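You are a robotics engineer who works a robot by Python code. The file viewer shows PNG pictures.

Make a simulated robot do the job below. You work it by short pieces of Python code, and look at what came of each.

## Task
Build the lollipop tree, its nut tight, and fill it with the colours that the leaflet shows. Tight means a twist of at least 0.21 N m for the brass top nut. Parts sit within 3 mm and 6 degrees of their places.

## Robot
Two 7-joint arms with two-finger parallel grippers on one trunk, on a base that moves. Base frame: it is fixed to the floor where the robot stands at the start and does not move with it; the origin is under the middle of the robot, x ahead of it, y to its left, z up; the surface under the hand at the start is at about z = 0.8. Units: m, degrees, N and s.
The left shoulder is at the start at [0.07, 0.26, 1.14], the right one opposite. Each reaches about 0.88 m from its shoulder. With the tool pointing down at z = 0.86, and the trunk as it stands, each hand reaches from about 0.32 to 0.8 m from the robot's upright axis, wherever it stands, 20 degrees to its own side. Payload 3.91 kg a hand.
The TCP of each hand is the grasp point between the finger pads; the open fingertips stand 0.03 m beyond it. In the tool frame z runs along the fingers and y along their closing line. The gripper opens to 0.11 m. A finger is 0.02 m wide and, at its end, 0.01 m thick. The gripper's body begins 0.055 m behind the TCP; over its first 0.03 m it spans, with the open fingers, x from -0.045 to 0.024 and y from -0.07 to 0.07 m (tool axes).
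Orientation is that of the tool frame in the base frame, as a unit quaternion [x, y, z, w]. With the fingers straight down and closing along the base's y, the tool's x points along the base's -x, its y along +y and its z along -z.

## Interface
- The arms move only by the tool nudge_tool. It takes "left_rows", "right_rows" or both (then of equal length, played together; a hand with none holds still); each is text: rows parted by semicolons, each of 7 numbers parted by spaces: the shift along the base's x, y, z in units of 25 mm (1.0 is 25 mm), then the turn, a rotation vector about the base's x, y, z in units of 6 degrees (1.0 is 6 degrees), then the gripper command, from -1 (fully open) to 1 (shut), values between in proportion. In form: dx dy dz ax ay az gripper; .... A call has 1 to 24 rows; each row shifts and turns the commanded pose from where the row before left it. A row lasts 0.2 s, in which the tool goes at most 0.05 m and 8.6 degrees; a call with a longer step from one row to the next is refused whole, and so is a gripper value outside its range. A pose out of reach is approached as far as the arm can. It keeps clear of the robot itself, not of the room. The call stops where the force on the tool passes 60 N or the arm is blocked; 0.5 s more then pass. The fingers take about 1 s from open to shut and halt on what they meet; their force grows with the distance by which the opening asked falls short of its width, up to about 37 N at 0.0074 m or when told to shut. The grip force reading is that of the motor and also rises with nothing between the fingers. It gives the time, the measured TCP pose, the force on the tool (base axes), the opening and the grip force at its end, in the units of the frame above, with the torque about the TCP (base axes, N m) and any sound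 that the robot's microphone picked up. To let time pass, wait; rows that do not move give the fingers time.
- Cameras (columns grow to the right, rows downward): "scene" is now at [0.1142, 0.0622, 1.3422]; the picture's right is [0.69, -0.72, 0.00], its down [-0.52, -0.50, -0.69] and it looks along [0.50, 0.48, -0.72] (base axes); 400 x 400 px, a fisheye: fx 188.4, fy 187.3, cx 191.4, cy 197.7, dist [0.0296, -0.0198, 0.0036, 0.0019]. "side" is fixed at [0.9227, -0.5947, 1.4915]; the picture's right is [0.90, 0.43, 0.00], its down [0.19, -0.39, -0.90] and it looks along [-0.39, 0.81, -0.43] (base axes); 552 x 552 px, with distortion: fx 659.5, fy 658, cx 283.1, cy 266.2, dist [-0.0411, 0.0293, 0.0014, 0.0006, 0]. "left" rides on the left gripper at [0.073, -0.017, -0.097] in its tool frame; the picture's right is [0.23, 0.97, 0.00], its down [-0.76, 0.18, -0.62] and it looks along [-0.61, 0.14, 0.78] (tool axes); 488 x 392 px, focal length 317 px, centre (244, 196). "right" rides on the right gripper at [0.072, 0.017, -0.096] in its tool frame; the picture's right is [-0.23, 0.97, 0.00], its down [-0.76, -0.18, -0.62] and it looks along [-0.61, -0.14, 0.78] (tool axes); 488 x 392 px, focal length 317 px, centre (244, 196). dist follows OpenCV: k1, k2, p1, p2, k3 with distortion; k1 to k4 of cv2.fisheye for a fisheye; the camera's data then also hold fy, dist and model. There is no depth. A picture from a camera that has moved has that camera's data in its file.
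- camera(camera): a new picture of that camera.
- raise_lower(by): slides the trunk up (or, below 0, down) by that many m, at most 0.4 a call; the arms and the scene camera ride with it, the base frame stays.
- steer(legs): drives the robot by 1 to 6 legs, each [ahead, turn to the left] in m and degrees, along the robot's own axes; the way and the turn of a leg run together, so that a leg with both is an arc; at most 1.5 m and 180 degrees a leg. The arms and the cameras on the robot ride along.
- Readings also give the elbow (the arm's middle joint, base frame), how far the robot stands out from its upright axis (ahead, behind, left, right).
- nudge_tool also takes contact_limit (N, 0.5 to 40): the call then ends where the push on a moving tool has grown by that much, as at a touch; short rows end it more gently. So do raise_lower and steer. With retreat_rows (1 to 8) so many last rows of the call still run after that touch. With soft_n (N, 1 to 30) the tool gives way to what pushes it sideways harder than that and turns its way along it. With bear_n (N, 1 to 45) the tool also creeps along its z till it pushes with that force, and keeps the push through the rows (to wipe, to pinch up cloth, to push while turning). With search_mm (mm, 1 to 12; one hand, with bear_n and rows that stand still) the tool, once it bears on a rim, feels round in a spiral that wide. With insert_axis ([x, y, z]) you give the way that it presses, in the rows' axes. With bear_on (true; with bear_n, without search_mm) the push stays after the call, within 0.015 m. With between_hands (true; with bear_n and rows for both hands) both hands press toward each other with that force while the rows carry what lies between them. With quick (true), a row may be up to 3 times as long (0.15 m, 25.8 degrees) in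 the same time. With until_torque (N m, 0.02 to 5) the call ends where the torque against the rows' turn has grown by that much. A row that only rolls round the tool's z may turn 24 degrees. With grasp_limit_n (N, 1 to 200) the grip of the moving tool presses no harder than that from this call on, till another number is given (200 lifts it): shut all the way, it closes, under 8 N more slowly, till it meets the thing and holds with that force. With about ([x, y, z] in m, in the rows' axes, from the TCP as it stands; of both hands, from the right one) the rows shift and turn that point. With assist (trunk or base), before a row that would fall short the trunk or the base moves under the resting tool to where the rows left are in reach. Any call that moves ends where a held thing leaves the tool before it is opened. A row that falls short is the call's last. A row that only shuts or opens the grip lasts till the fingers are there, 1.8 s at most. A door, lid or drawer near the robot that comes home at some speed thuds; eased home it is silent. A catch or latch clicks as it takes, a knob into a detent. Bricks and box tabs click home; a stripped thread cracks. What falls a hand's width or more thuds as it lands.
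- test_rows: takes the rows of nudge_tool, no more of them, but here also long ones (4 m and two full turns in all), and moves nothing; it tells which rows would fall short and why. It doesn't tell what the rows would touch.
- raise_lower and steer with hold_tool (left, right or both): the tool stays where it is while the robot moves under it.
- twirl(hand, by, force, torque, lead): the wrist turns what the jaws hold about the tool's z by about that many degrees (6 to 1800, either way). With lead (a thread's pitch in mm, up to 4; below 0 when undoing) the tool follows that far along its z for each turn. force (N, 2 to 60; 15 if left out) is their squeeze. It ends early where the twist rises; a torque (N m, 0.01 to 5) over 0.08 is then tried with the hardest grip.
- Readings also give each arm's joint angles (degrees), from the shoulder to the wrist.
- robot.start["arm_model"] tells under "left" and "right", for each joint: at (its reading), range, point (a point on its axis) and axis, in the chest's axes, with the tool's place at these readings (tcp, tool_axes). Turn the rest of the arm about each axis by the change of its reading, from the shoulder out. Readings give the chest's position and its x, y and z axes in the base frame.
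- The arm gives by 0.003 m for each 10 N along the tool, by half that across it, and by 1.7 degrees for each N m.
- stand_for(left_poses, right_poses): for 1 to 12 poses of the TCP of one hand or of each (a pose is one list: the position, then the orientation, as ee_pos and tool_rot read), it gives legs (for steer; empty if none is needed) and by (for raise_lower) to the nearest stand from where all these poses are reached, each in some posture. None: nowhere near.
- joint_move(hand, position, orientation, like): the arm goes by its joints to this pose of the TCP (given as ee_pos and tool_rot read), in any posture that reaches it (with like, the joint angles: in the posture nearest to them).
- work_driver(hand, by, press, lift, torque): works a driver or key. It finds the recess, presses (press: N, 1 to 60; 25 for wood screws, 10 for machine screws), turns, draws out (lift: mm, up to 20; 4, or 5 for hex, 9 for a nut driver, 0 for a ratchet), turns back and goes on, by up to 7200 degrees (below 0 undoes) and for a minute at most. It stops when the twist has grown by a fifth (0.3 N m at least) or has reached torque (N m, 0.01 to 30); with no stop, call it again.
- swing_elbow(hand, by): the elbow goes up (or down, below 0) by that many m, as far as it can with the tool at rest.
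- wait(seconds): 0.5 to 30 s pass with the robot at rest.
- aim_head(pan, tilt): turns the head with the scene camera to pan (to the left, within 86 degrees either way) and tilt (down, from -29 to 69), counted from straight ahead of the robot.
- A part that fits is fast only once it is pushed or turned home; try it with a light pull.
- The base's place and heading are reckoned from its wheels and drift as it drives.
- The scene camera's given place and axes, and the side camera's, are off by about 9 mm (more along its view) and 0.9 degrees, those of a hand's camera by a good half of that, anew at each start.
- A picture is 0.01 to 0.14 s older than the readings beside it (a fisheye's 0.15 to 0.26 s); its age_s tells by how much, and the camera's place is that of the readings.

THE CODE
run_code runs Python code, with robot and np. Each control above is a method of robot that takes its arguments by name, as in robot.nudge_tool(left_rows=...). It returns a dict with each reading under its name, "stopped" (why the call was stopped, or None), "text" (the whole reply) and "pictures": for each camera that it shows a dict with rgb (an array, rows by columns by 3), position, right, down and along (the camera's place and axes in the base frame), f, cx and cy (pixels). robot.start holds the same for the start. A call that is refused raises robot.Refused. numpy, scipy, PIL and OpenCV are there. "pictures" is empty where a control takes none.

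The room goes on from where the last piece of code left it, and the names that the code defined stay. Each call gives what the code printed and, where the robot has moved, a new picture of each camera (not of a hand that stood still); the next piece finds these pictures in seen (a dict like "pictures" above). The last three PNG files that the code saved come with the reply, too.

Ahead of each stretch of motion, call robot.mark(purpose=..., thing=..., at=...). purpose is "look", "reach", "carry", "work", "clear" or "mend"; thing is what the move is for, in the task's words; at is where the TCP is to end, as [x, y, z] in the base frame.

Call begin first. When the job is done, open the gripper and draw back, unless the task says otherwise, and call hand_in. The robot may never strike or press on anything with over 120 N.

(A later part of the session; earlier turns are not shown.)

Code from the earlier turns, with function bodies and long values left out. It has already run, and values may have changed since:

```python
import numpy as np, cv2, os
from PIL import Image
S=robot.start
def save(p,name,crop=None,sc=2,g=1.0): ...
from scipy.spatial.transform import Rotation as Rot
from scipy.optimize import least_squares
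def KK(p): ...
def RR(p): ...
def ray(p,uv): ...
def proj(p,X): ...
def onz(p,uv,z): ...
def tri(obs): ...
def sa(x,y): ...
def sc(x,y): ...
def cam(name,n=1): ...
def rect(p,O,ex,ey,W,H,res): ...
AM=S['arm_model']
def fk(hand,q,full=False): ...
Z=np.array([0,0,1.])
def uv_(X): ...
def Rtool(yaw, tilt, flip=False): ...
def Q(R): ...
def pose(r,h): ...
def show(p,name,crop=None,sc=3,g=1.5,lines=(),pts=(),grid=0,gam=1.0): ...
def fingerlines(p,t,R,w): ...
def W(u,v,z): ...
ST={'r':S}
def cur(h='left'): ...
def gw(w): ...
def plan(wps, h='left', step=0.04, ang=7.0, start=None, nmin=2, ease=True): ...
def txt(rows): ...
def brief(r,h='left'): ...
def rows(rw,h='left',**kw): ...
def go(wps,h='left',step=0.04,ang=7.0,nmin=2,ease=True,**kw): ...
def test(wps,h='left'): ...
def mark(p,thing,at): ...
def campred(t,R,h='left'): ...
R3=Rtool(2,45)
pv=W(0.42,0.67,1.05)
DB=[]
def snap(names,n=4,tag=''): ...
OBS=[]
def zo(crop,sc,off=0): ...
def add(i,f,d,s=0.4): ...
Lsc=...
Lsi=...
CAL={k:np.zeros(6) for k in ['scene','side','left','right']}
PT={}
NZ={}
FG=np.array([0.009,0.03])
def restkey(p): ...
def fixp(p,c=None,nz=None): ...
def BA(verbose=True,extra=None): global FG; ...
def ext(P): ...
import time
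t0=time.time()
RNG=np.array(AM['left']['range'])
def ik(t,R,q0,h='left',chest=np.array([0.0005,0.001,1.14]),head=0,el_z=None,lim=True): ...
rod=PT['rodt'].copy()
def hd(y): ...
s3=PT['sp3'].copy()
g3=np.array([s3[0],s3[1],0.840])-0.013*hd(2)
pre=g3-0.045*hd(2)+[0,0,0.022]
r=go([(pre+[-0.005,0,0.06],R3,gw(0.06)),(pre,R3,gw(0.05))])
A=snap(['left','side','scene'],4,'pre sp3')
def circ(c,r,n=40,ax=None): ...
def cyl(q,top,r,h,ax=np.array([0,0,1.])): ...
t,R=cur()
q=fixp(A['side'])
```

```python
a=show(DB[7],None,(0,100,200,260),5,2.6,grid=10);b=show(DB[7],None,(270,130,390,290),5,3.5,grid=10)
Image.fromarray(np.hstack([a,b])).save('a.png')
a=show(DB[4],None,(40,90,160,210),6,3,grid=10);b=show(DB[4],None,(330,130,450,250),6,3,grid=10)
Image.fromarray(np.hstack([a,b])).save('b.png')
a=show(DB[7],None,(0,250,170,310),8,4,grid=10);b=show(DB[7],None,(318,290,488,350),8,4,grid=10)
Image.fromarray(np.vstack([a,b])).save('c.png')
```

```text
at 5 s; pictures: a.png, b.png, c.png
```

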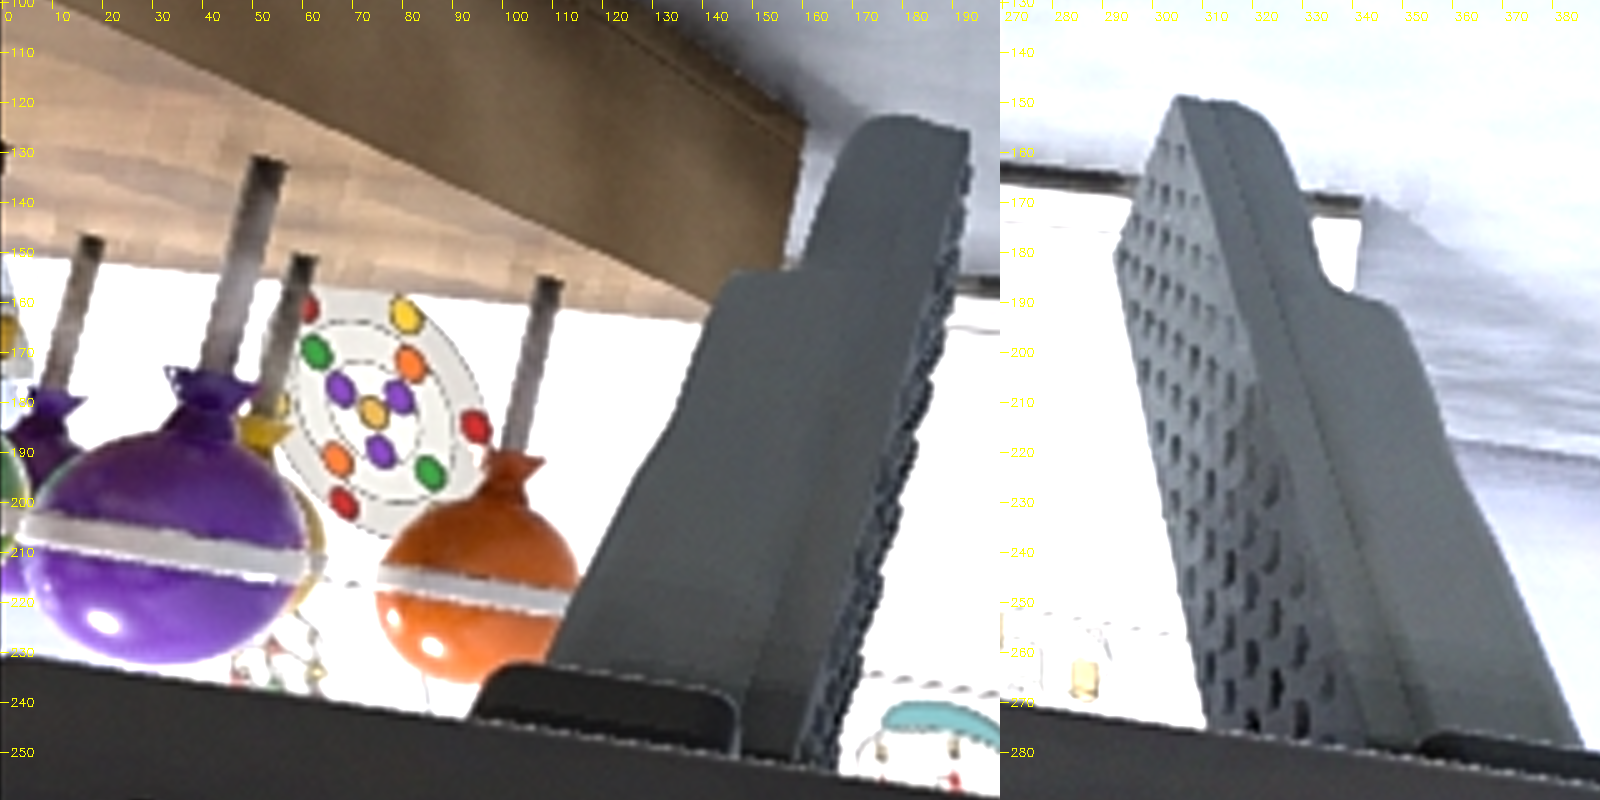

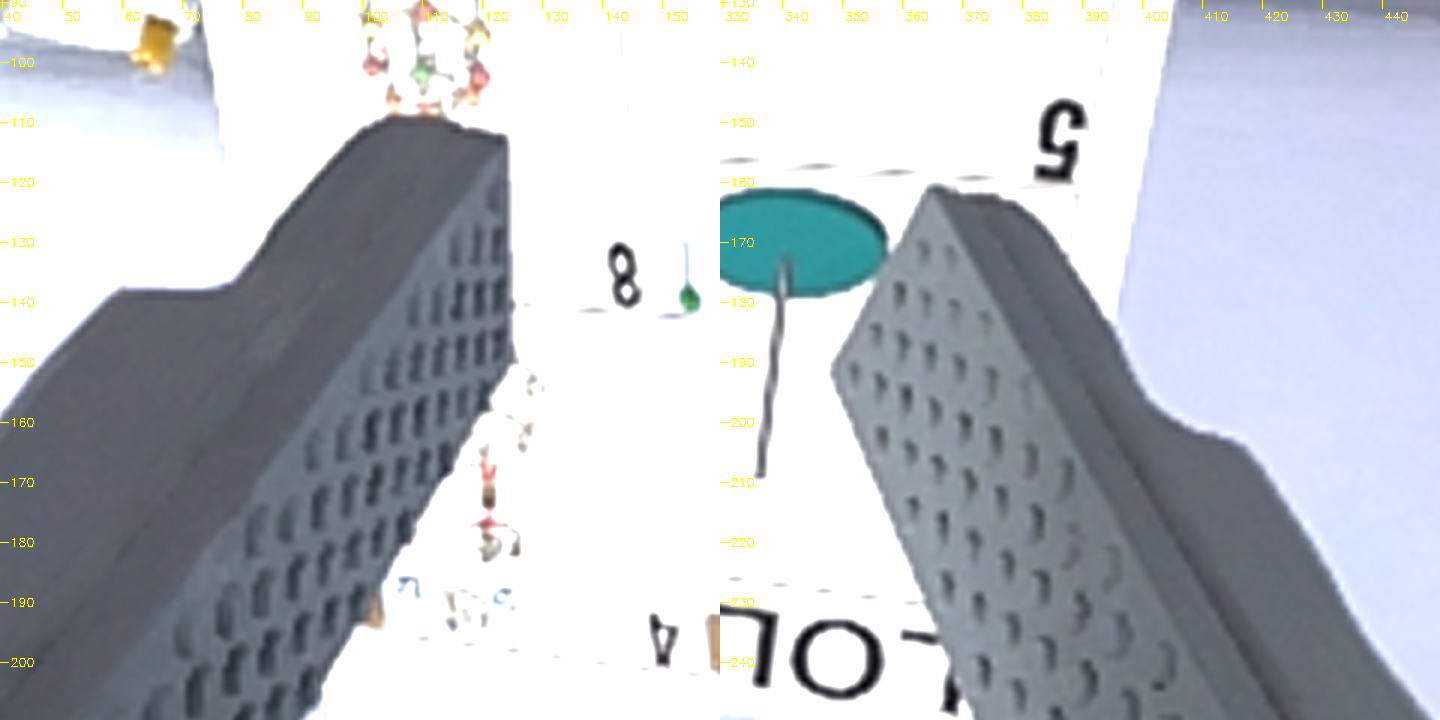

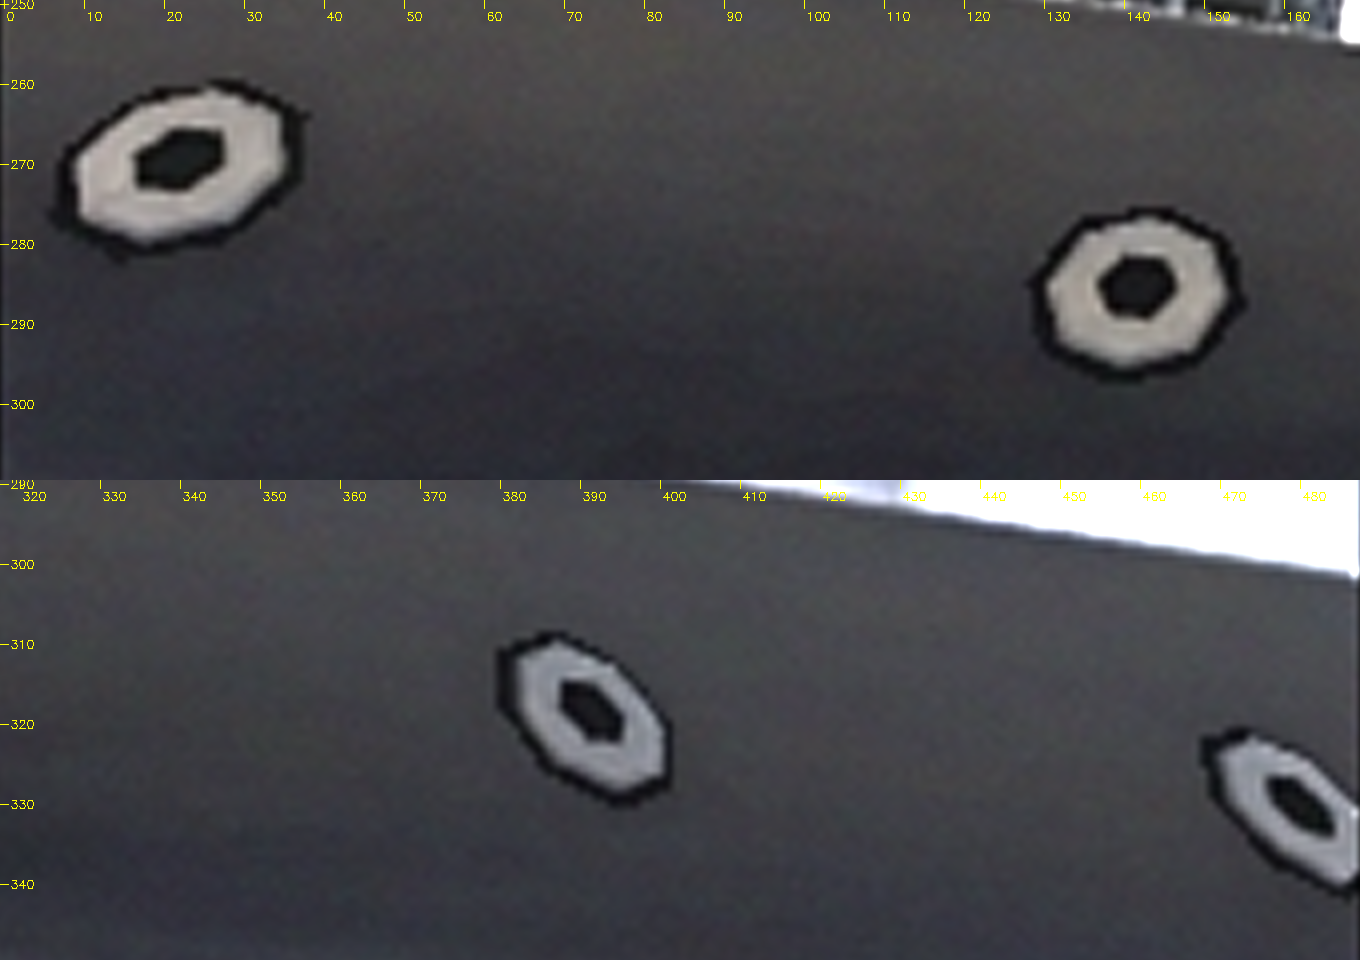

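```python
for p in DB:
    if p['name']=='left':
        t,R=pose(p['r'],'left');print(p['id'],R.T@(p['position']-t),(RR(p)@R).ravel())
OBS=[o for o in OBS if not(o[1][0]=='@' and o[0]==2)]
OBS=[(i,(n[:n.rfind(',')]+(',A' if n.endswith(',1') else ',B')) if n[0]=='@' else n,uv,s) for i,n,uv,s in OBS]
add(4,zo((40,90),6),{'@left,-1,A':(508,134),'@left,-1,B':(516,366),'@left,-1,C':(121,288)},0.5)
add(4,zo((330,130),6,720),{'@left,1,A':(931,184),'@left,1,B':(830,371),'@left,1,C':(1243,441)},0.5)
add(7,zo((0,100),5),{'@left,-1,A':(969,130),'@left,-1,C':(732,270),'fc':(373,411),'f180':(475,427),'f60':(344,502),'L42':(481,590)},0.5)
add(7,zo((0,100),5),{'L41':(168,548)},1.0)
add(7,zo((270,130),5,1000),{'@left,1,A':(1177,95),'@left,1,B':(1113,256),'@left,1,C':(1390,303)},0.5)
add(7,zo((0,250),8),{'@left,-1,T':(181,159),'@left,-1,S':(1136,287)},0.4)
add(7,lambda x,y:zo((318,290),8)(x,y-480),{'@left,1,S':(592,711),'@left,1,T':(1301,805)},0.4)
add(7,zo((60,20),4),{'sp3':(727,575)},0.4)
add(3,zo((0,80),3),{'@right,-1,T':(160,690),'@right,-1,S':(394,657),'@right,1,S':(1053,563),'@right,1,T':(1369,518)},0.6)
add(8,zo((150,150),8),{'@left,1,B':(798,517)},0.7)
FG0=np.array([.0095,.0003,.03, .011,.015,0.0, .02,-.06,.02,.04]);FGs=np.array([.0007,.0007,.0005,.003,.005,.005,.005,.01,.02,.02]);FG=FG0.copy()
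def tfeat(f,sy,w,fg):
    if f=='A': return np.array([fg[0],sy*(w/2+fg[1]),fg[2]])
    if f=='B': return np.array([-fg[0],sy*(w/2+fg[1]),fg[2]])
    if f=='C': return np.array([fg[3],sy*(w/2+fg[4]),fg[5]])
    if f=='S': return np.array([fg[6],sy*fg[8],fg[7]])
    if f=='T': return np.array([fg[6],sy*fg[9],fg[7]])
def BA(verbose=True,extra=None):
    global FG
    names=sorted({o[1] for o in OBS if o[1][0]!='@'})
    names=[n for n in names if sum(o[1]==n for o in OBS)>=2]
    for n in names:
        if n not in PT: PT[n]=tri([(fixp(DB[o[0]]),o[2]) for o in OBS if o[1]==n])[0]
    keys=set()
    for i,n,_,_ in OBS:
        if DB[i]['name']!='side': keys.add((DB[i]['name'],restkey(DB[i])))
        if n[0]=='@': keys.add((n[1:].split(',')[0],restkey(DB[i])))
    keys=sorted(keys);cams=list(CAL);nf=len(FG)
    x0=np.r_[np.concatenate([CAL[k] for k in cams]),np.concatenate([NZ.get(k,np.zeros(6)) for k in keys]),FG,np.concatenate([PT[n] for n in names])]
    byp={}
    for o in OBS:
        if o[1][0]=='@' or o[1] in names: byp.setdefault(o[0],[]).append(o)
    def un(x):
        C={k:x[6*i:6*i+6] for i,k in enumerate(cams)};o=6*len(cams);N={k:x[o+6*i:o+6*i+6] for i,k in enumerate(keys)};o+=6*len(keys)
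        return C,N,x[o:o+nf],dict(zip(names,x[o+nf:].reshape(-1,3)))
    def res(x,det=False):
        C,N,fg,P=un(x);out=[];D=[]
        for i,os_ in byp.items():
            p=DB[i];q=fixp(p,C[p['name']],N.get((p['name'],restkey(p)),np.zeros(6)));X=[];ca={}
            for _,n,_,_ in os_:
                if n[0]=='@':
                    h,sy,f=n[1:].split(',')
                    if h not in ca:
                        t,R=pose(p['r'],h);nz=N[(h,restkey(p))];ca[h]=(t+nz[:3],Rot.from_rotvec(nz[3:]).as_matrix()@R)
                    X.append(ca[h][0]+ca[h][1]@tfeat(f,int(sy),p['r'][h+'_grip_width'],fg))
                else: X.append(P[n])
            e=proj(q,np.array(X))-np.array([o[2] for o in os_]);out.append((e/np.array([o[3] for o in os_])[:,None]).ravel())
            if det: D+=[(i,o[1],ee.round(1).tolist()) for o,ee in zip(os_,e) if np.abs(ee).max()>2.2*o[3]]
        for k in cams:
            s=1 if k in('scene','side') else 0.6
            out.append(C[k]/(s*np.array([.006,.006,.009,.01,.01,.01])))
        for k in keys: out.append(N[k]/np.array([.0007]*3+[.0015]*3))
        out.append((fg-FG0)/FGs)
        if extra: out.append(np.array(extra(P)))
        return D if det else np.concatenate(out)
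    s=least_squares(res,x0,x_scale=0.001,loss='soft_l1',f_scale=2,max_nfev=25)
    C,N,FG,P=un(s.x);CAL.update(C);NZ.update(N);PT.update(P)
    if verbose:
        print('rms',np.sqrt(np.mean(s.fun**2)),'FG',FG);print(res(s.x,True))
        for k in cams: print(k,C[k][:3]*1000,np.degrees(C[k][3:]))
        for k in keys:
            if k[0]!='scene': print(k,N[k][:3]*1000,np.degrees(N[k][3:]))
BA(extra=ext)
for k in ['sp3','sp1','rodt','rodb','bh','mh','sh','nut','L42','L00']: print(k,PT[k])
for p in DB:
    if p['name']=='left':
        t,R=pose(p['r'],'left');a,b=fk('left',p['r']['left_joint angles']);print(p['id'],(a+[0,0.0005,1.14]-t)*1000,Rot.from_matrix(b@R.T).as_rotvec(degrees=True))
```

```text
2 [ 0.0745 -0.0168 -0.0985] [ 0.2268  0.9739 -0.0012 -0.7613  0.1765 -0.6239 -0.6074  0.1424  0.7815]
4 [ 0.0715 -0.0168 -0.0984] [ 0.2293  0.9734 -0.0019 -0.7604  0.1779 -0.6246 -0.6076  0.1447  0.7809]
7 [ 0.0734 -0.0177 -0.0982] [ 0.227   0.9739 -0.0013 -0.7617  0.1767 -0.6233 -0.6068  0.1424  0.782 ]
rms 1.0066572672686152 FG [ 0.01    0.0011  0.0301  0.0092  0.0155  0.0021  0.0238 -0.0637  0.0257  0.0469]
[(4, '@left,-1,A', [-0.6, -2.8]), (4, '@left,-1,B', [-1.2, -1.8]), (4, '@left,-1,C', [-0.7, -3.2]), (4, '@left,1,A', [-0.3, -2.5]), (4, '@left,1,C', [-1.5, -1.9]), (7, '@left,-1,A', [1.4, 2.3]), (7, '@left,-1,C', [0.7, 2.2]), (7, '@left,1,A', [0.8, 1.4]), (7, '@left,1,B', [0.5, 3.0]), (7, '@left,1,C', [1.1, 2.8])]
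scene [ 1.5074  2.8369 -1.3241] [ 0.1035 -0.822  -0.2545]
side [-1.2637  5.1549 -3.9693] [ 0.1567 -0.2046  0.2827]
left [ 1.3318 -1.4847 -3.9676] [-0.431   0.9024 -0.3948]
right [ -2.768    0.9911 -16.3265] [0.1895 0.3351 0.0554]
('left', 0.0) [0.4825 0.0583 0.0794] [ 0.026  -0.0252  0.0344]
('left', 2.6) [-0.3489 -0.2929 -0.2156] [-0.0475  0.0315 -0.0179]
('left', 4.8) [0.3027 0.4387 1.177 ] [-0.0408 -0.0696  0.0439]
('right', 0.0) [-0.4289 -0.1016 -0.8069] [-0.0335  0.0666  0.0279]
sp3 [0.1575 0.823  0.8349]
sp1 [0.5899 0.5383 0.8349]
rodt [0.6068 0.212  1.0294]
rodb [0.6069 0.2118 0.8216]
bh [0.3976 0.3836 0.8295]
mh [0.7607 0.3808 0.8296]
sh [0.4058 0.1893 0.8297]
nut [0.6849 0.4941 0.8111]
L42 [0.2187 0.7355 0.8804]
L00 [0.2205 0.525  0.8804]
2 [-0.5886  0.7341  0.376 ] [0.0144 0.0258 0.054 ]
4 [0.6021 0.061  1.5895] [ 0.0103 -0.0256  0.1344]
7 [-0.5935 -1.2083  1.2908] [ 0.0626 -0.0329  0.0054]
at 5 s; pictures: none, as the robot has not moved
```

```python
for p in DB:
    if p['name']=='scene': print(p['id'],p['position'],p['along'],p['right'],p['r']['chest position'],p['r']['robot x, y, heading'],p['r']['right_ee_pos'],p['r']['right_tool_rot'],p['r']['right_joint angles'])
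p=cam('right');print(p['position'],p['along'],DB[3]['position'],DB[3]['along'])
for p in DB:
    if p['name']=='left':
        a,b=fk('left',p['r']['left_joint angles']);print(p['id'],b.T@(p['position']-a-[0,0,1.14]),(RR(p)@b).ravel())
```

```text
0 [0.1142 0.0622 1.3422] [ 0.4961  0.4795 -0.7239] [ 0.695  -0.719   0.0001] [0.0007, 0.0001, 1.14] [-0.0011, 0.002, 0.0] [0.3162, 0.0104, 1.1498] [0.0, 1.0, 0.0, -0.001] [131.0, 0.8, -76.1, 113.0, -83.6, 42.7, -150.1]
6 [0.114  0.0622 1.3411] [ 0.4962  0.4795 -0.7238] [ 0.6951 -0.719   0.0001] [0.0004, 0.0017, 1.1397] [-0.0011, 0.002, 0.0] [0.3162, 0.0106, 1.1497] [0.0, 1.0, 0.0, -0.001] [131.1, 0.7, -76.1, 112.8, -83.7, 42.8, -150.3]
9 [0.1141 0.0624 1.3411] [ 0.4961  0.4794 -0.7239] [ 0.695  -0.719   0.0002] [0.0005, 0.0019, 1.1397] [-0.0011, 0.002, 0.0] [0.3163, 0.0108, 1.1497] [0.0, 1.0, 0.0, -0.001] [131.1, 0.7, -76.1, 112.8, -83.7, 42.8, -150.3]
[0.2439 0.0276 1.2438] [ 0.6073 -0.1415 -0.7817] [0.2438 0.0271 1.2439] [ 0.6074 -0.1412 -0.7817]
2 [ 0.074  -0.0169 -0.0981] [ 0.2259  0.9741 -0.0009 -0.7612  0.176  -0.6242 -0.6079  0.1417  0.7813]
4 [ 0.0731 -0.0161 -0.0978] [ 0.2277  0.9737 -0.0003 -0.761   0.1778 -0.624  -0.6075  0.1423  0.7815]
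7 [ 0.0737 -0.016  -0.0969] [ 0.2276  0.9737 -0.0006 -0.762   0.1777 -0.6227 -0.6063  0.1422  0.7824]
at 5 s; pictures: none, as the robot has not moved
```

```python
CN={'left':(np.array([0.0732,-0.0168,-0.0976]),Rot.from_matrix([RR(p)@pose(p['r'],'left')[1] for p in DB if p['name']=='left']).mean().as_matrix()),
    'right':(np.array([0.0722,0.0169,-0.0955]),RR(DB[3])@pose(S,'right')[1])}
def tcp_est(p):
    h=p['name'];t,R=pose(p['r'],h);o,Rc=CN[h]
    R2=RR(p).T@Rc;Rm=Rot.from_matrix([R,R2]).mean().as_matrix()
    return (t+p['position']-Rm@o)/2,Rm
TE={}
def tcp_at(r,h):
    k=(h,r['clock'])
    if k not in TE:
        c=[p for p in DB if p['name']==h and p['r']['clock']==r['clock']]
        if not c: return pose(r,h)
        TE[k]=tcp_est(c[0])
    return TE[k]
def tcp_fix(r,h='left',nz=None):
    t,R=tcp_at(r,h)
    if nz is None: nz=NZ.get((h,r['clock']),np.zeros(6))
    return t+nz[:3],Rot.from_rotvec(nz[3:]).as_matrix()@R
def handcam(t,R,h='left',c=None):
    c=CAL[h] if c is None else c;o,Rc=CN[h];Rw=Rc@R.T;R2=Rot.from_rotvec(c[3:]).as_matrix()@Rw
    return dict(position=t+R@o+Rw.T@c[:3],right=R2[0],down=R2[1],along=R2[2],f=316.9,cx=244.,cy=196.)
def fixp(p,c=None,nz=None):
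    c=CAL[p['name']] if c is None else c
    if nz is None: nz=NZ.get((p['name'],restkey(p)),np.zeros(6))
    q=dict(p)
    if p['name'] in('left','right'):
        t,R=tcp_fix(p['r'],p['name'],nz);q.update(handcam(t,R,p['name'],c));return q
    R=RR(p);R2=Rot.from_rotvec(c[3:]).as_matrix()@R;pos=p['position']+R.T@c[:3]
    if p['name']=='scene':
        N=Rot.from_rotvec(nz[3:]).as_matrix();pos=pos+nz[:3];R2=R2@N.T
    q.update(position=pos,right=R2[0],down=R2[1],along=R2[2]);return q
def BA(verbose=True,extra=None):
    global FG
    names=sorted({o[1] for o in OBS if o[1][0]!='@'})
    names=[n for n in names if sum(o[1]==n for o in OBS)>=2]
    for n in names:
        if n not in PT: PT[n]=tri([(fixp(DB[o[0]]),o[2]) for o in OBS if o[1]==n])[0]
    keys=set()
    for i,n,_,_ in OBS:
        if DB[i]['name']!='side': keys.add((DB[i]['name'],restkey(DB[i])))
        if n[0]=='@': keys.add((n[1:].split(',')[0],restkey(DB[i])))
    keys=sorted(keys);cams=list(CAL);nf=len(FG)
    x0=np.r_[np.concatenate([CAL[k] for k in cams]),np.concatenate([NZ.get(k,np.zeros(6)) for k in keys]),FG,np.concatenate([PT[n] for n in names])]
    byp={}
    for o in OBS:
        if o[1][0]=='@' or o[1] in names: byp.setdefault(o[0],[]).append(o)
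    def un(x):
        C={k:x[6*i:6*i+6] for i,k in enumerate(cams)};o=6*len(cams);N={k:x[o+6*i:o+6*i+6] for i,k in enumerate(keys)};o+=6*len(keys)
        return C,N,x[o:o+nf],dict(zip(names,x[o+nf:].reshape(-1,3)))
    def res(x,det=False):
        C,N,fg,P=un(x);out=[];D=[]
        for i,os_ in byp.items():
            p=DB[i];q=fixp(p,C[p['name']],N.get((p['name'],restkey(p)),np.zeros(6)));X=[];ca={}
            for _,n,_,_ in os_:
                if n[0]=='@':
                    h,sy,f=n[1:].split(',')
                    if h not in ca: ca[h]=tcp_fix(p['r'],h,N[(h,restkey(p))])
                    X.append(ca[h][0]+ca[h][1]@tfeat(f,int(sy),p['r'][h+'_grip_width'],fg))
                else: X.append(P[n])
            e=proj(q,np.array(X))-np.array([o[2] for o in os_]);out.append((e/np.array([o[3] for o in os_])[:,None]).ravel())
            if det: D+=[(i,o[1],ee.round(1).tolist()) for o,ee in zip(os_,e) if np.abs(ee).max()>2.2*o[3]]
        for k in cams:
            s=1 if k in('scene','side') else 0.7
            out.append(C[k]/(s*np.array([.006,.006,.011,.01,.01,.01])))
        for k in keys: out.append(N[k]/np.array([.0006]*3+[.001]*3))
        out.append((fg-FG0)/FGs)
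        if extra: out.append(np.array(extra(P)))
        return D if det else np.concatenate(out)
    s=least_squares(res,x0,x_scale=0.001,loss='soft_l1',f_scale=2,max_nfev=25)
    C,N,FG,P=un(s.x);CAL.update(C);NZ.update(N);PT.update(P)
    if verbose:
        print('rms',np.sqrt(np.mean(s.fun**2)),'FG',FG);print(res(s.x,True))
        for k in cams: print(k,C[k][:3]*1000,np.degrees(C[k][3:]))
        for k in keys:
            if k[0]!='scene': print(k,N[k][:3]*1000,np.degrees(N[k][3:]))
BA(extra=ext)
for k in ['sp3','sp1','rodt','rodb','bh','mh','sh','nut','L42','L00']: print(k,PT[k])
for i in (2,4,7): print(tcp_fix(DB[i]['r'])[0],DB[i]['r']['left_ee_pos'])
print(pv,pre)
q=fixp(DB[7]);t,R=tcp_fix(q['r'])
show(q,'a.png',(160,80,330,200),7,2.2,cyl(q,PT['sp3'],.01,.035)+fingerlines(q,t,R,r['left_grip_width']),grid=10)
```

```text
rms 0.5131818140493605 FG [ 0.0098  0.0012  0.0301  0.0101  0.0147  0.0006  0.0244 -0.0648  0.025   0.0455]
[]
scene [ 1.9382  3.1762 -0.1856] [ 0.0264 -0.75   -0.2446]
side [-1.0159  5.2168 -3.3384] [ 0.1376 -0.2116  0.3449]
left [ 0.5641 -0.6523 -3.8757] [-0.3668  0.7798 -0.4045]
right [ -3.4752   0.844  -14.5978] [-0.0901  0.209   0.0493]
('left', 0.0) [-0.3216  0.2463 -0.1682] [ 0.0157  0.0315 -0.0009]
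('left', 2.6) [-0.2115 -0.1904 -0.2063] [-0.0217  0.0065 -0.0124]
('left', 4.8) [0.1767 0.0886 0.6716] [-0.0122 -0.0191  0.0007]
('right', 0.0) [ 0.3583 -0.0813 -0.1579] [-0.0055 -0.0118 -0.0112]
sp3 [0.1579 0.823  0.8354]
sp1 [0.5901 0.5389 0.8354]
rodt [0.6069 0.2128 1.0294]
rodb [0.6071 0.2127 0.8217]
bh [0.3982 0.3842 0.8297]
mh [0.7608 0.382  0.8298]
sh [0.406  0.1901 0.8297]
nut [0.685  0.4949 0.8115]
L42 [0.219  0.7356 0.8808]
L00 [0.221  0.5251 0.8808]
[0.3693 0.5129 1.0815] [0.3703, 0.5127, 1.0812]
[0.1494 0.7768 1.0526] [0.1493, 0.7769, 1.0519]
[0.1029 0.8189 0.8601] [0.103, 0.8193, 0.8593]
[0.152 0.776 1.05 ] [0.1009 0.819  0.862 ]
at 5 s; pictures: a.png
```

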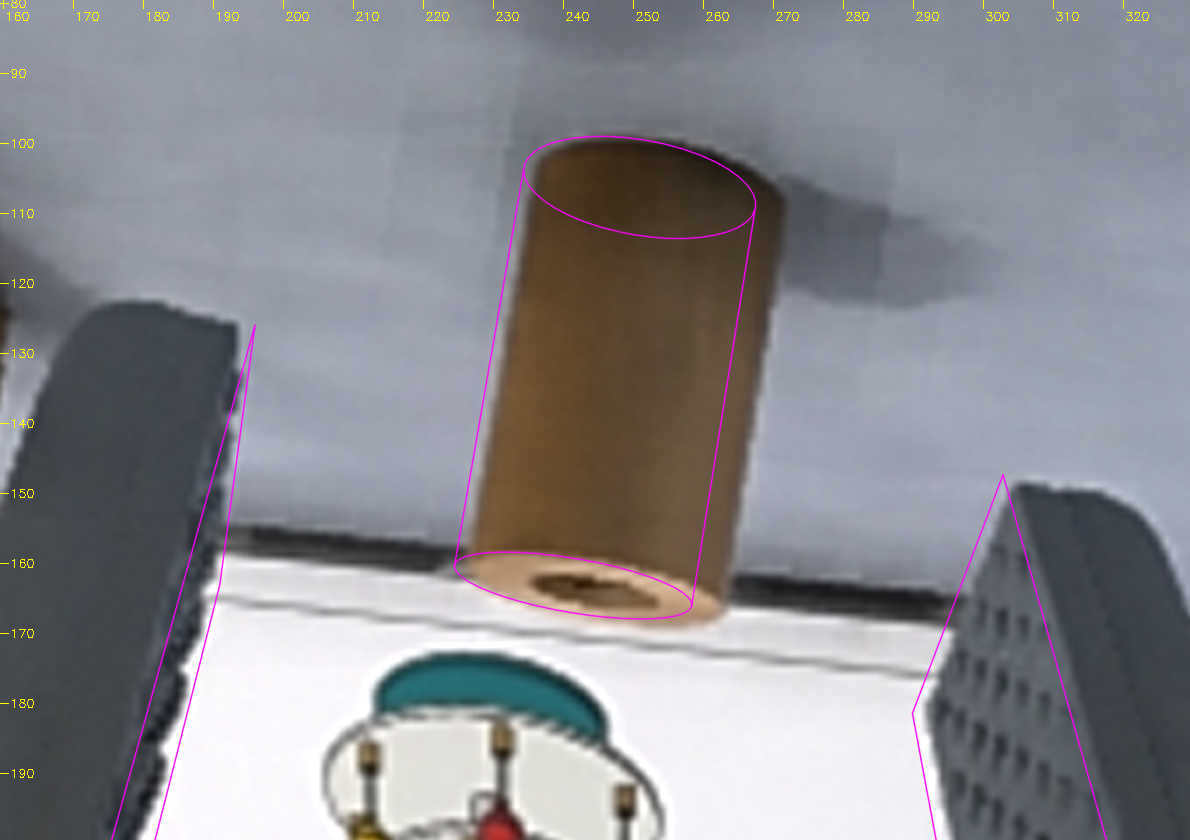

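```python
from scipy.ndimage import map_coordinates, gaussian_filter
def samp(im,uv):
    return np.stack([map_coordinates(im[...,c],[uv[...,1],uv[...,0]],order=1,mode='nearest') for c in range(3)],-1)
def handmask(q,pad=0.0012):
    # pixels hidden by the gripper in its own camera
    h=q['name'];t,R=tcp_fix(q['r'],h);w=q['r'][h+'_grip_width'];m=np.zeros(q['rgb'].shape[:2],np.uint8)
    for s in(-1,1):
        for y1,z0,z1 in((0.0115,-0.03,0.03),(0.018,-0.05,0.002)):
            B=np.array([[x,s*(w/2+y),z] for x in(-.01-pad,.01+pad) for y in(0.0005-pad,y1+pad) for z in(z0,z1+pad)])
            cv2.fillConvexPoly(m,cv2.convexHull(np.round(proj(q,t+B@R.T)).astype(np.int32)),1)
    cv2.fillConvexPoly(m,np.array([[0,228],[488,298],[488,392],[0,392]] if h=='left' else [[0,288],[488,212],[488,392],[0,392]],np.int32),1)
    return m
def edgefit(views,x0,wins=(5,3,2,1.5),prior=None,minG=1.5,ret=False,fs=0.35):
    # views: list of (q, fn(x,q)-> list of 2D polylines, mask or None, weight)
    x=np.array(x0,float);ims=[np.sqrt(np.maximum(gaussian_filter(v[0]['rgb'].astype(float),(0.5,0.5,0)),0)+4)*16 for v in views]
    for w in wins:
        dat=[]
        for (q,fn,m,wt),im in zip(views,ims):
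            Ls=fn(x,q);P=np.vstack(Ls);T=np.vstack([np.gradient(L,axis=0) for L in Ls]);T/=np.linalg.norm(T,axis=1)[:,None]+1e-12;N=np.c_[-T[:,1],T[:,0]]
            ww=w if q['name'] in('left','right') else max(1.25,w/2)
            s=np.arange(-ww-.5,ww+.51,0.125);pr=sum(samp(im,P[:,None]+s[None,:,None]*N[:,None]+k*T[:,None]) for k in(-.7,0,.7))/3
            G=np.linalg.norm(pr[:,8:]-pr[:,:-8],axis=2);s2=s[4:-4];j=G.argmax(1);g=G.max(1)
            wg=np.maximum(G-0.6*g[:,None],0)*(np.abs(s2[None]-s2[j][:,None])<1.2);e=(wg*s2).sum(1)/(wg.sum(1)+1e-9)
            E=P+e[:,None]*N;H,Wd=im.shape[:2]
            ok=(g>minG)&(j>0)&(j<len(s2)-1)&(E[:,0]>1)&(E[:,0]<Wd-2)&(E[:,1]>1)&(E[:,1]<H-2)
            if m is not None: ok&=m[np.clip(E[:,1].round().astype(int),0,H-1),np.clip(E[:,0].round().astype(int),0,Wd-1)]==0
            dat.append((E,N,ok,wt*np.minimum(1,g/10)**0.5))
        def res(x):
            o=[(((np.vstack(fn(x,q))-E)*N).sum(1)*wt)[ok] for (q,fn,m,_),(E,N,ok,wt) in zip(views,dat)]
            if prior: o.append(np.atleast_1d(prior(x)))
            return np.concatenate(o)
        s=least_squares(res,x,x_scale=0.001,loss='soft_l1' if w>2 else 'cauchy',f_scale=fs);x=s.x
    info=dict(n=[int(d[2].sum()) for d in dat],mad=float(np.median(np.abs(s.fun))),E=[d[0][d[2]] for d in dat])
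    try: info['sd']=np.sqrt(np.diag(np.linalg.inv(s.jac.T@s.jac)))*0.4
    except Exception: pass
    return x,info
def frame(ax,q,c):
    d=np.cross(ax,c-q['position']);d/=np.linalg.norm(d);return d,np.cross(ax,d) # d sideways, e toward the camera
def arc(q,c,r,a0,a1,n=16,ax=Z):
    d,e=frame(ax,q,c);a=np.radians(np.linspace(a0,a1,n));return proj(q,c+r*(np.cos(a)[:,None]*e+np.sin(a)[:,None]*d))
def sides(q,top,r,h0,h1,n=12,ax=Z):
    d,e=frame(ax,q,top);v=q['position']-top;D=np.linalg.norm(v-(v@ax)*ax);sn=min(r/D,0.99);cs=np.sqrt(1-sn*sn);hh=np.linspace(h0,h1,n)[:,None]
    return [proj(q,top+r*(s*cs*d+sn*e)-hh*ax) for s in(-1,1)]
def cylc(q,top,r,h,ax=Z,hole=None):
    L=sides(q,top,r,0.1*h,0.9*h,ax=ax)
    L.append(arc(q,top,r,-170,170,30,ax) if (q['position']-top)@ax>0 else arc(q,top,r,-70,70,14,ax))
    L.append(arc(q,top-h*ax,r,-70,70,14,ax))
    if hole: L.append(arc(q,top,hole,-170,170,16,ax))
    return L
q=fixp(DB[7])
x,inf=edgefit([(q,lambda x,q:cylc(q,x[:3],x[3],x[4],hole=x[5]),None,1),(fixp(DB[5]),lambda x,q:sides(q,x[:3],x[3],0.005,0.025)[1:] if sides(q,x[:3],x[3],0.005,0.025)[1][0,0]<252 else sides(q,x[:3],x[3],0.005,0.025)[:1],None,1)],[0.1579,0.8248,0.8354,0.011,0.035,0.005])
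print(x,inf['n'],inf['mad'],inf['sd']);sp3fit=x.copy()
a=show(q,None,(210,85,290,185),8,2.2,cylc(q,x[:3],x[3],x[4],hole=x[5]),[inf['E'][0]])
vs=[(fixp(DB[i]),lambda x,q:cylc(q,x[:3],x[3],x[4]),None,1) for i in (2,5)]
x,inf=edgefit(vs,[*PT['sp1'],0.011,0.035],wins=(2,1.5));print(x,inf['n'],inf['mad'],inf['sd'])
b=show(vs[1][0],None,(360,292,390,332),20,1.6,cylc(vs[1][0],x[:3],x[3],x[4]),[inf['E'][1]])
Image.fromarray(np.hstack([a,b])).save('a.png')
```

```text
[0.1571 0.8248 0.8357 0.0108 0.0348 0.0054] [80, 12] 0.0768513517328199 [0.0004 0.0001 0.0001 0.0001 0.0001 0.0001]
[0.5901 0.5391 0.8354 0.0108 0.0353] [67, 60] 0.12108877105343793 [0.0002 0.0001 0.0003 0.0001 0.0004]
at 5 s; pictures: a.png
```

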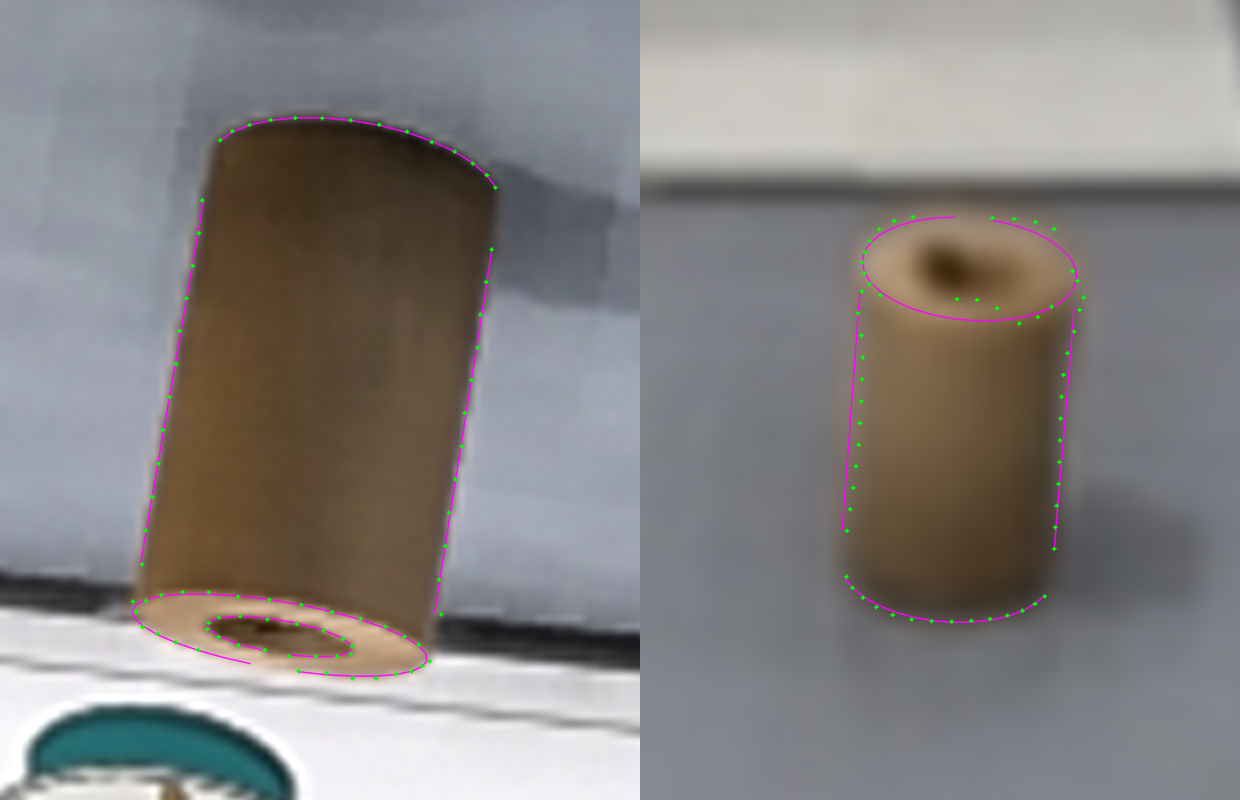

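```python
OBS=[o for o in OBS if not(o[0]==7 and o[1]=='sp3')];OBS.append((7,'sp3',proj(fixp(DB[7]),sp3fit[:3]),0.3))
def cur(h='left'): return tcp_fix(ST['r'],h)
def hold(g,n=1,h='left',**kw): return rows([[0,0,0,0,0,0,g]]*n,h,**kw)
g3=np.array([0.1573,0.8248,0.840])-0.013*hd(2)
r=go([(g3,R3,gw(0.04))],step=0.015)
A=snap(['left'],3,'at sp3');print(cur()[0]-g3)
q=fixp(A['left']);x,inf=edgefit([(q,lambda x,q:cylc(q,x[:3],0.0108,0.0348),handmask(q),1)],sp3fit[:3],wins=(8,4,2));t,R=cur()
print(x,inf['n'],inf['mad'],'in tool',R.T@(x-t))
show(q,'a.png',(160,80,330,240),6,2.5,cylc(q,x,.0108,.0348),[inf['E'][0]],grid=10)
```

```text
t=6.4 left stop: None pos [0.1445 0.8248 0.8402] uv [0.4305 0.7182] F [0.4, 0.0, 0.3] T [0.01, 0.01, 0.02] w 0.0404 gf 0.0 q [94.7, 124.7, -112.8, 71.5, -37.2, 35.5, 52.2] el [-0.121, 0.5884, 1.1123] chest [0.0005, 0.0017, 1.1397]
    ["left joints allow a turn about the tool's z of: [290.0, -150.0]"]
    err mm [0.1921 0.4537 0.2   ] deg [ 0.0581 -0.0272  0.2556]
ids {'left': 10}
[ 0.0005  0.0005 -0.0003]
[0.1572 0.8251 0.8351] [65] 0.07800996633742556 in tool [-0.0055 -0.0002  0.0121]
at 6 s; pictures: scene, left, side, a.png
```

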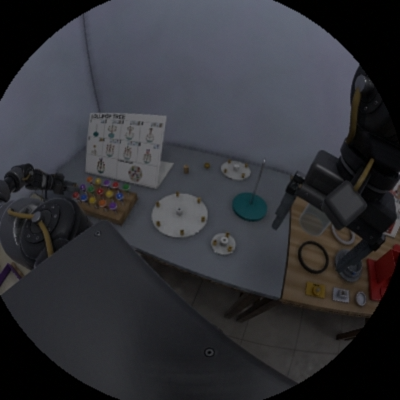

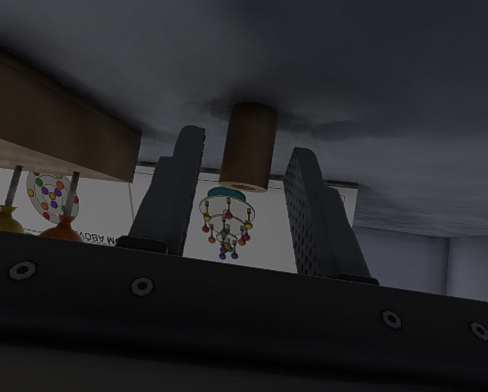

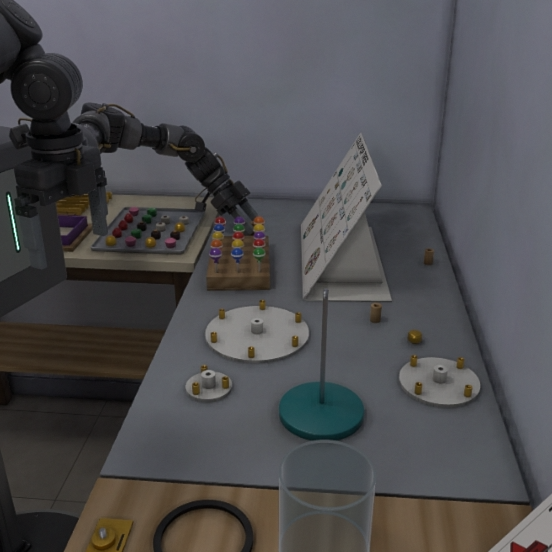

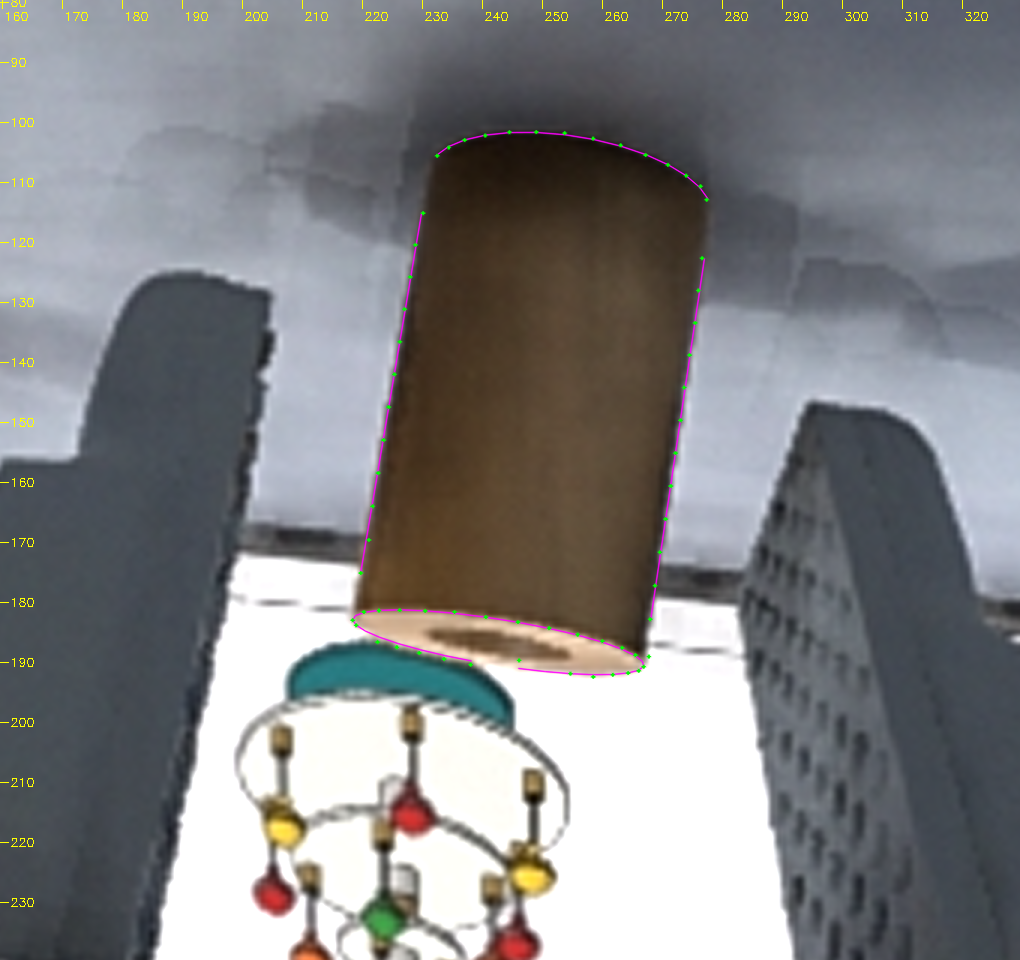

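```python
rod=PT['rodt'].copy();YR=-22;Rr=Rtool(YR,45)
hov=np.array([rod[0],rod[1],rod[2]+0.0395+0.010])-0.0125*hd(YR)
path=[(g3+[0.0,0,0.06],R3),(g3+[0.03,-0.02,0.14],R3),(W(0.56,0.50,1.04),Rtool(-8,45)),(W(0.62,0.22,1.09),Rtool(-18,45)),(hov+[-0.008,0.03,0.012],Rr),(hov,Rr)]
test(path+[(hov-[0,0,0.22],Rr)])
r=hold(1,1,grasp_limit_n=25)
A=snap(['left'],3,'grip sp3')
q=fixp(A['left']);x,inf=edgefit([(q,lambda x,q:cylc(q,x[:3],0.0108,0.0348),handmask(q),1)],x[:3],wins=(4,2));t,R=cur()
print(x,inf['n'],inf['mad'],'in tool',R.T@(x-t))
show(q,'a.png',(160,80,330,240),6,2.5,cylc(q,x,.0108,.0348),[inf['E'][0]],grid=10)
```

```text
every row is in reach
t=8.1 left stop: None pos [0.1445 0.825  0.8401] uv [0.4306 0.7184] F [1.0, 0.1, -0.5] T [0.05, 0.02, -0.03] w 0.0195 gf 21.7 q [94.7, 124.7, -112.8, 71.3, -37.3, 35.6, 52.2] el [-0.1193, 0.587, 1.1099] chest [0.0005, 0.0018, 1.1397]
    ["left joints allow a turn about the tool's z of: [290.0, -150.0]"]
ids {'left': 11}
[0.157  0.8254 0.8349] [33] 0.18290487414257284 in tool [-0.0055 -0.0001  0.0119]
at 8 s; pictures: scene, left, side, a.png
```

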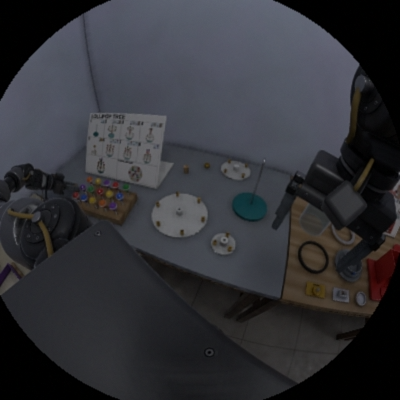

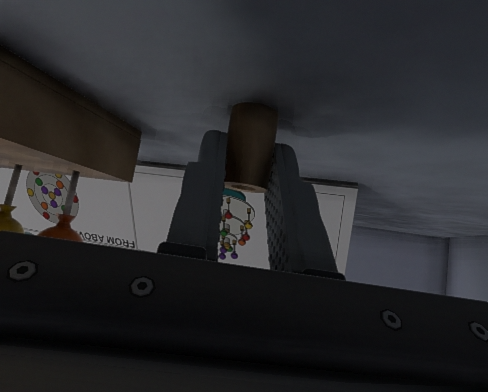

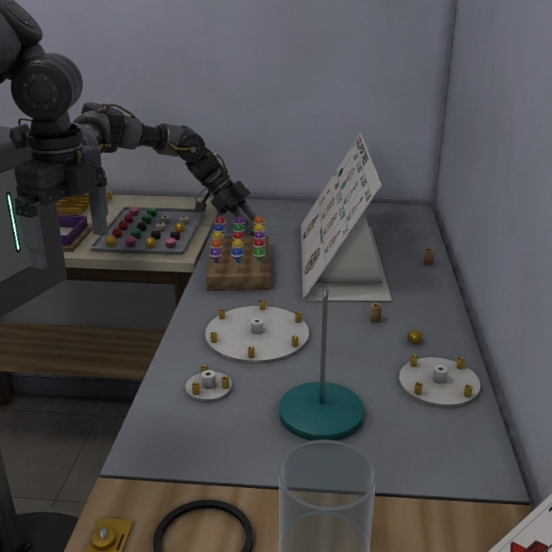

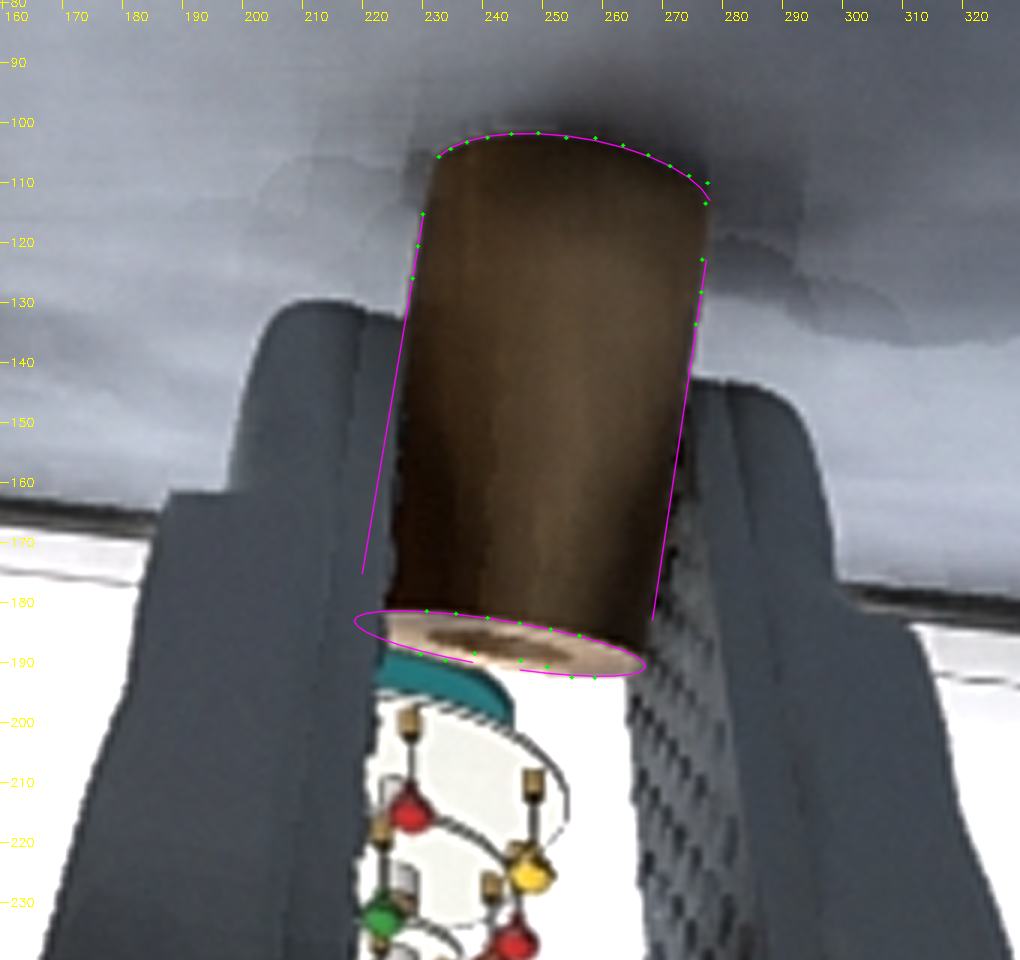

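```python
INH=dict(top=R.T@(x-t),ax=R.T@Z)
mark('carry','first spacer',hov-[0,0,0.217])
r=go(path,step=0.045)
A=snap(['left','side','scene'],6,'hover sp3');t,R=cur();print(t-hov)
top=t+R@INH['top'];ax=R@INH['ax']
def rodl(q,top=None,r=0.004,h=0.2): return cyl(q,rod if top is None else top,r,h)
q=fixp(A['left']);a=show(q,None,(190,20,320,220),5,2.0,cylc(q,top,.0108,.0348,ax)+rodl(q),grid=10)
q=fixp(A['side']);b=show(q,None,(290,235,355,335),10,1.6,cylc(q,top,.0108,.0348,ax)+rodl(q),grid=10)
Image.fromarray(np.hstack([a,b])).save('a.png')
```

```text
t=12.9 left stop: None pos [0.5939 0.2178 1.0783] uv [ 0.6325 -0.0095] F [-0.5, 0.4, -0.5] T [0.0, 0.0, -0.04] w 0.0195 gf 22.0 q [108.8, 44.8, -86.8, 116.7, -70.2, -15.6, 139.6] el [0.3425, 0.5056, 1.2353] chest [-0.0004, 0.0001, 1.1387]
    ["left joints allow a turn about the tool's z of: [310.0, -30.0]"]
    err mm [-1.4372  0.3016 -0.5779] deg [ 0.1914 -0.0705  0.1213]
ids {'left': 12, 'side': 13, 'scene': 14}
[-0.0016  0.      0.0002]
at 13 s; pictures: scene, left, side, a.png
```

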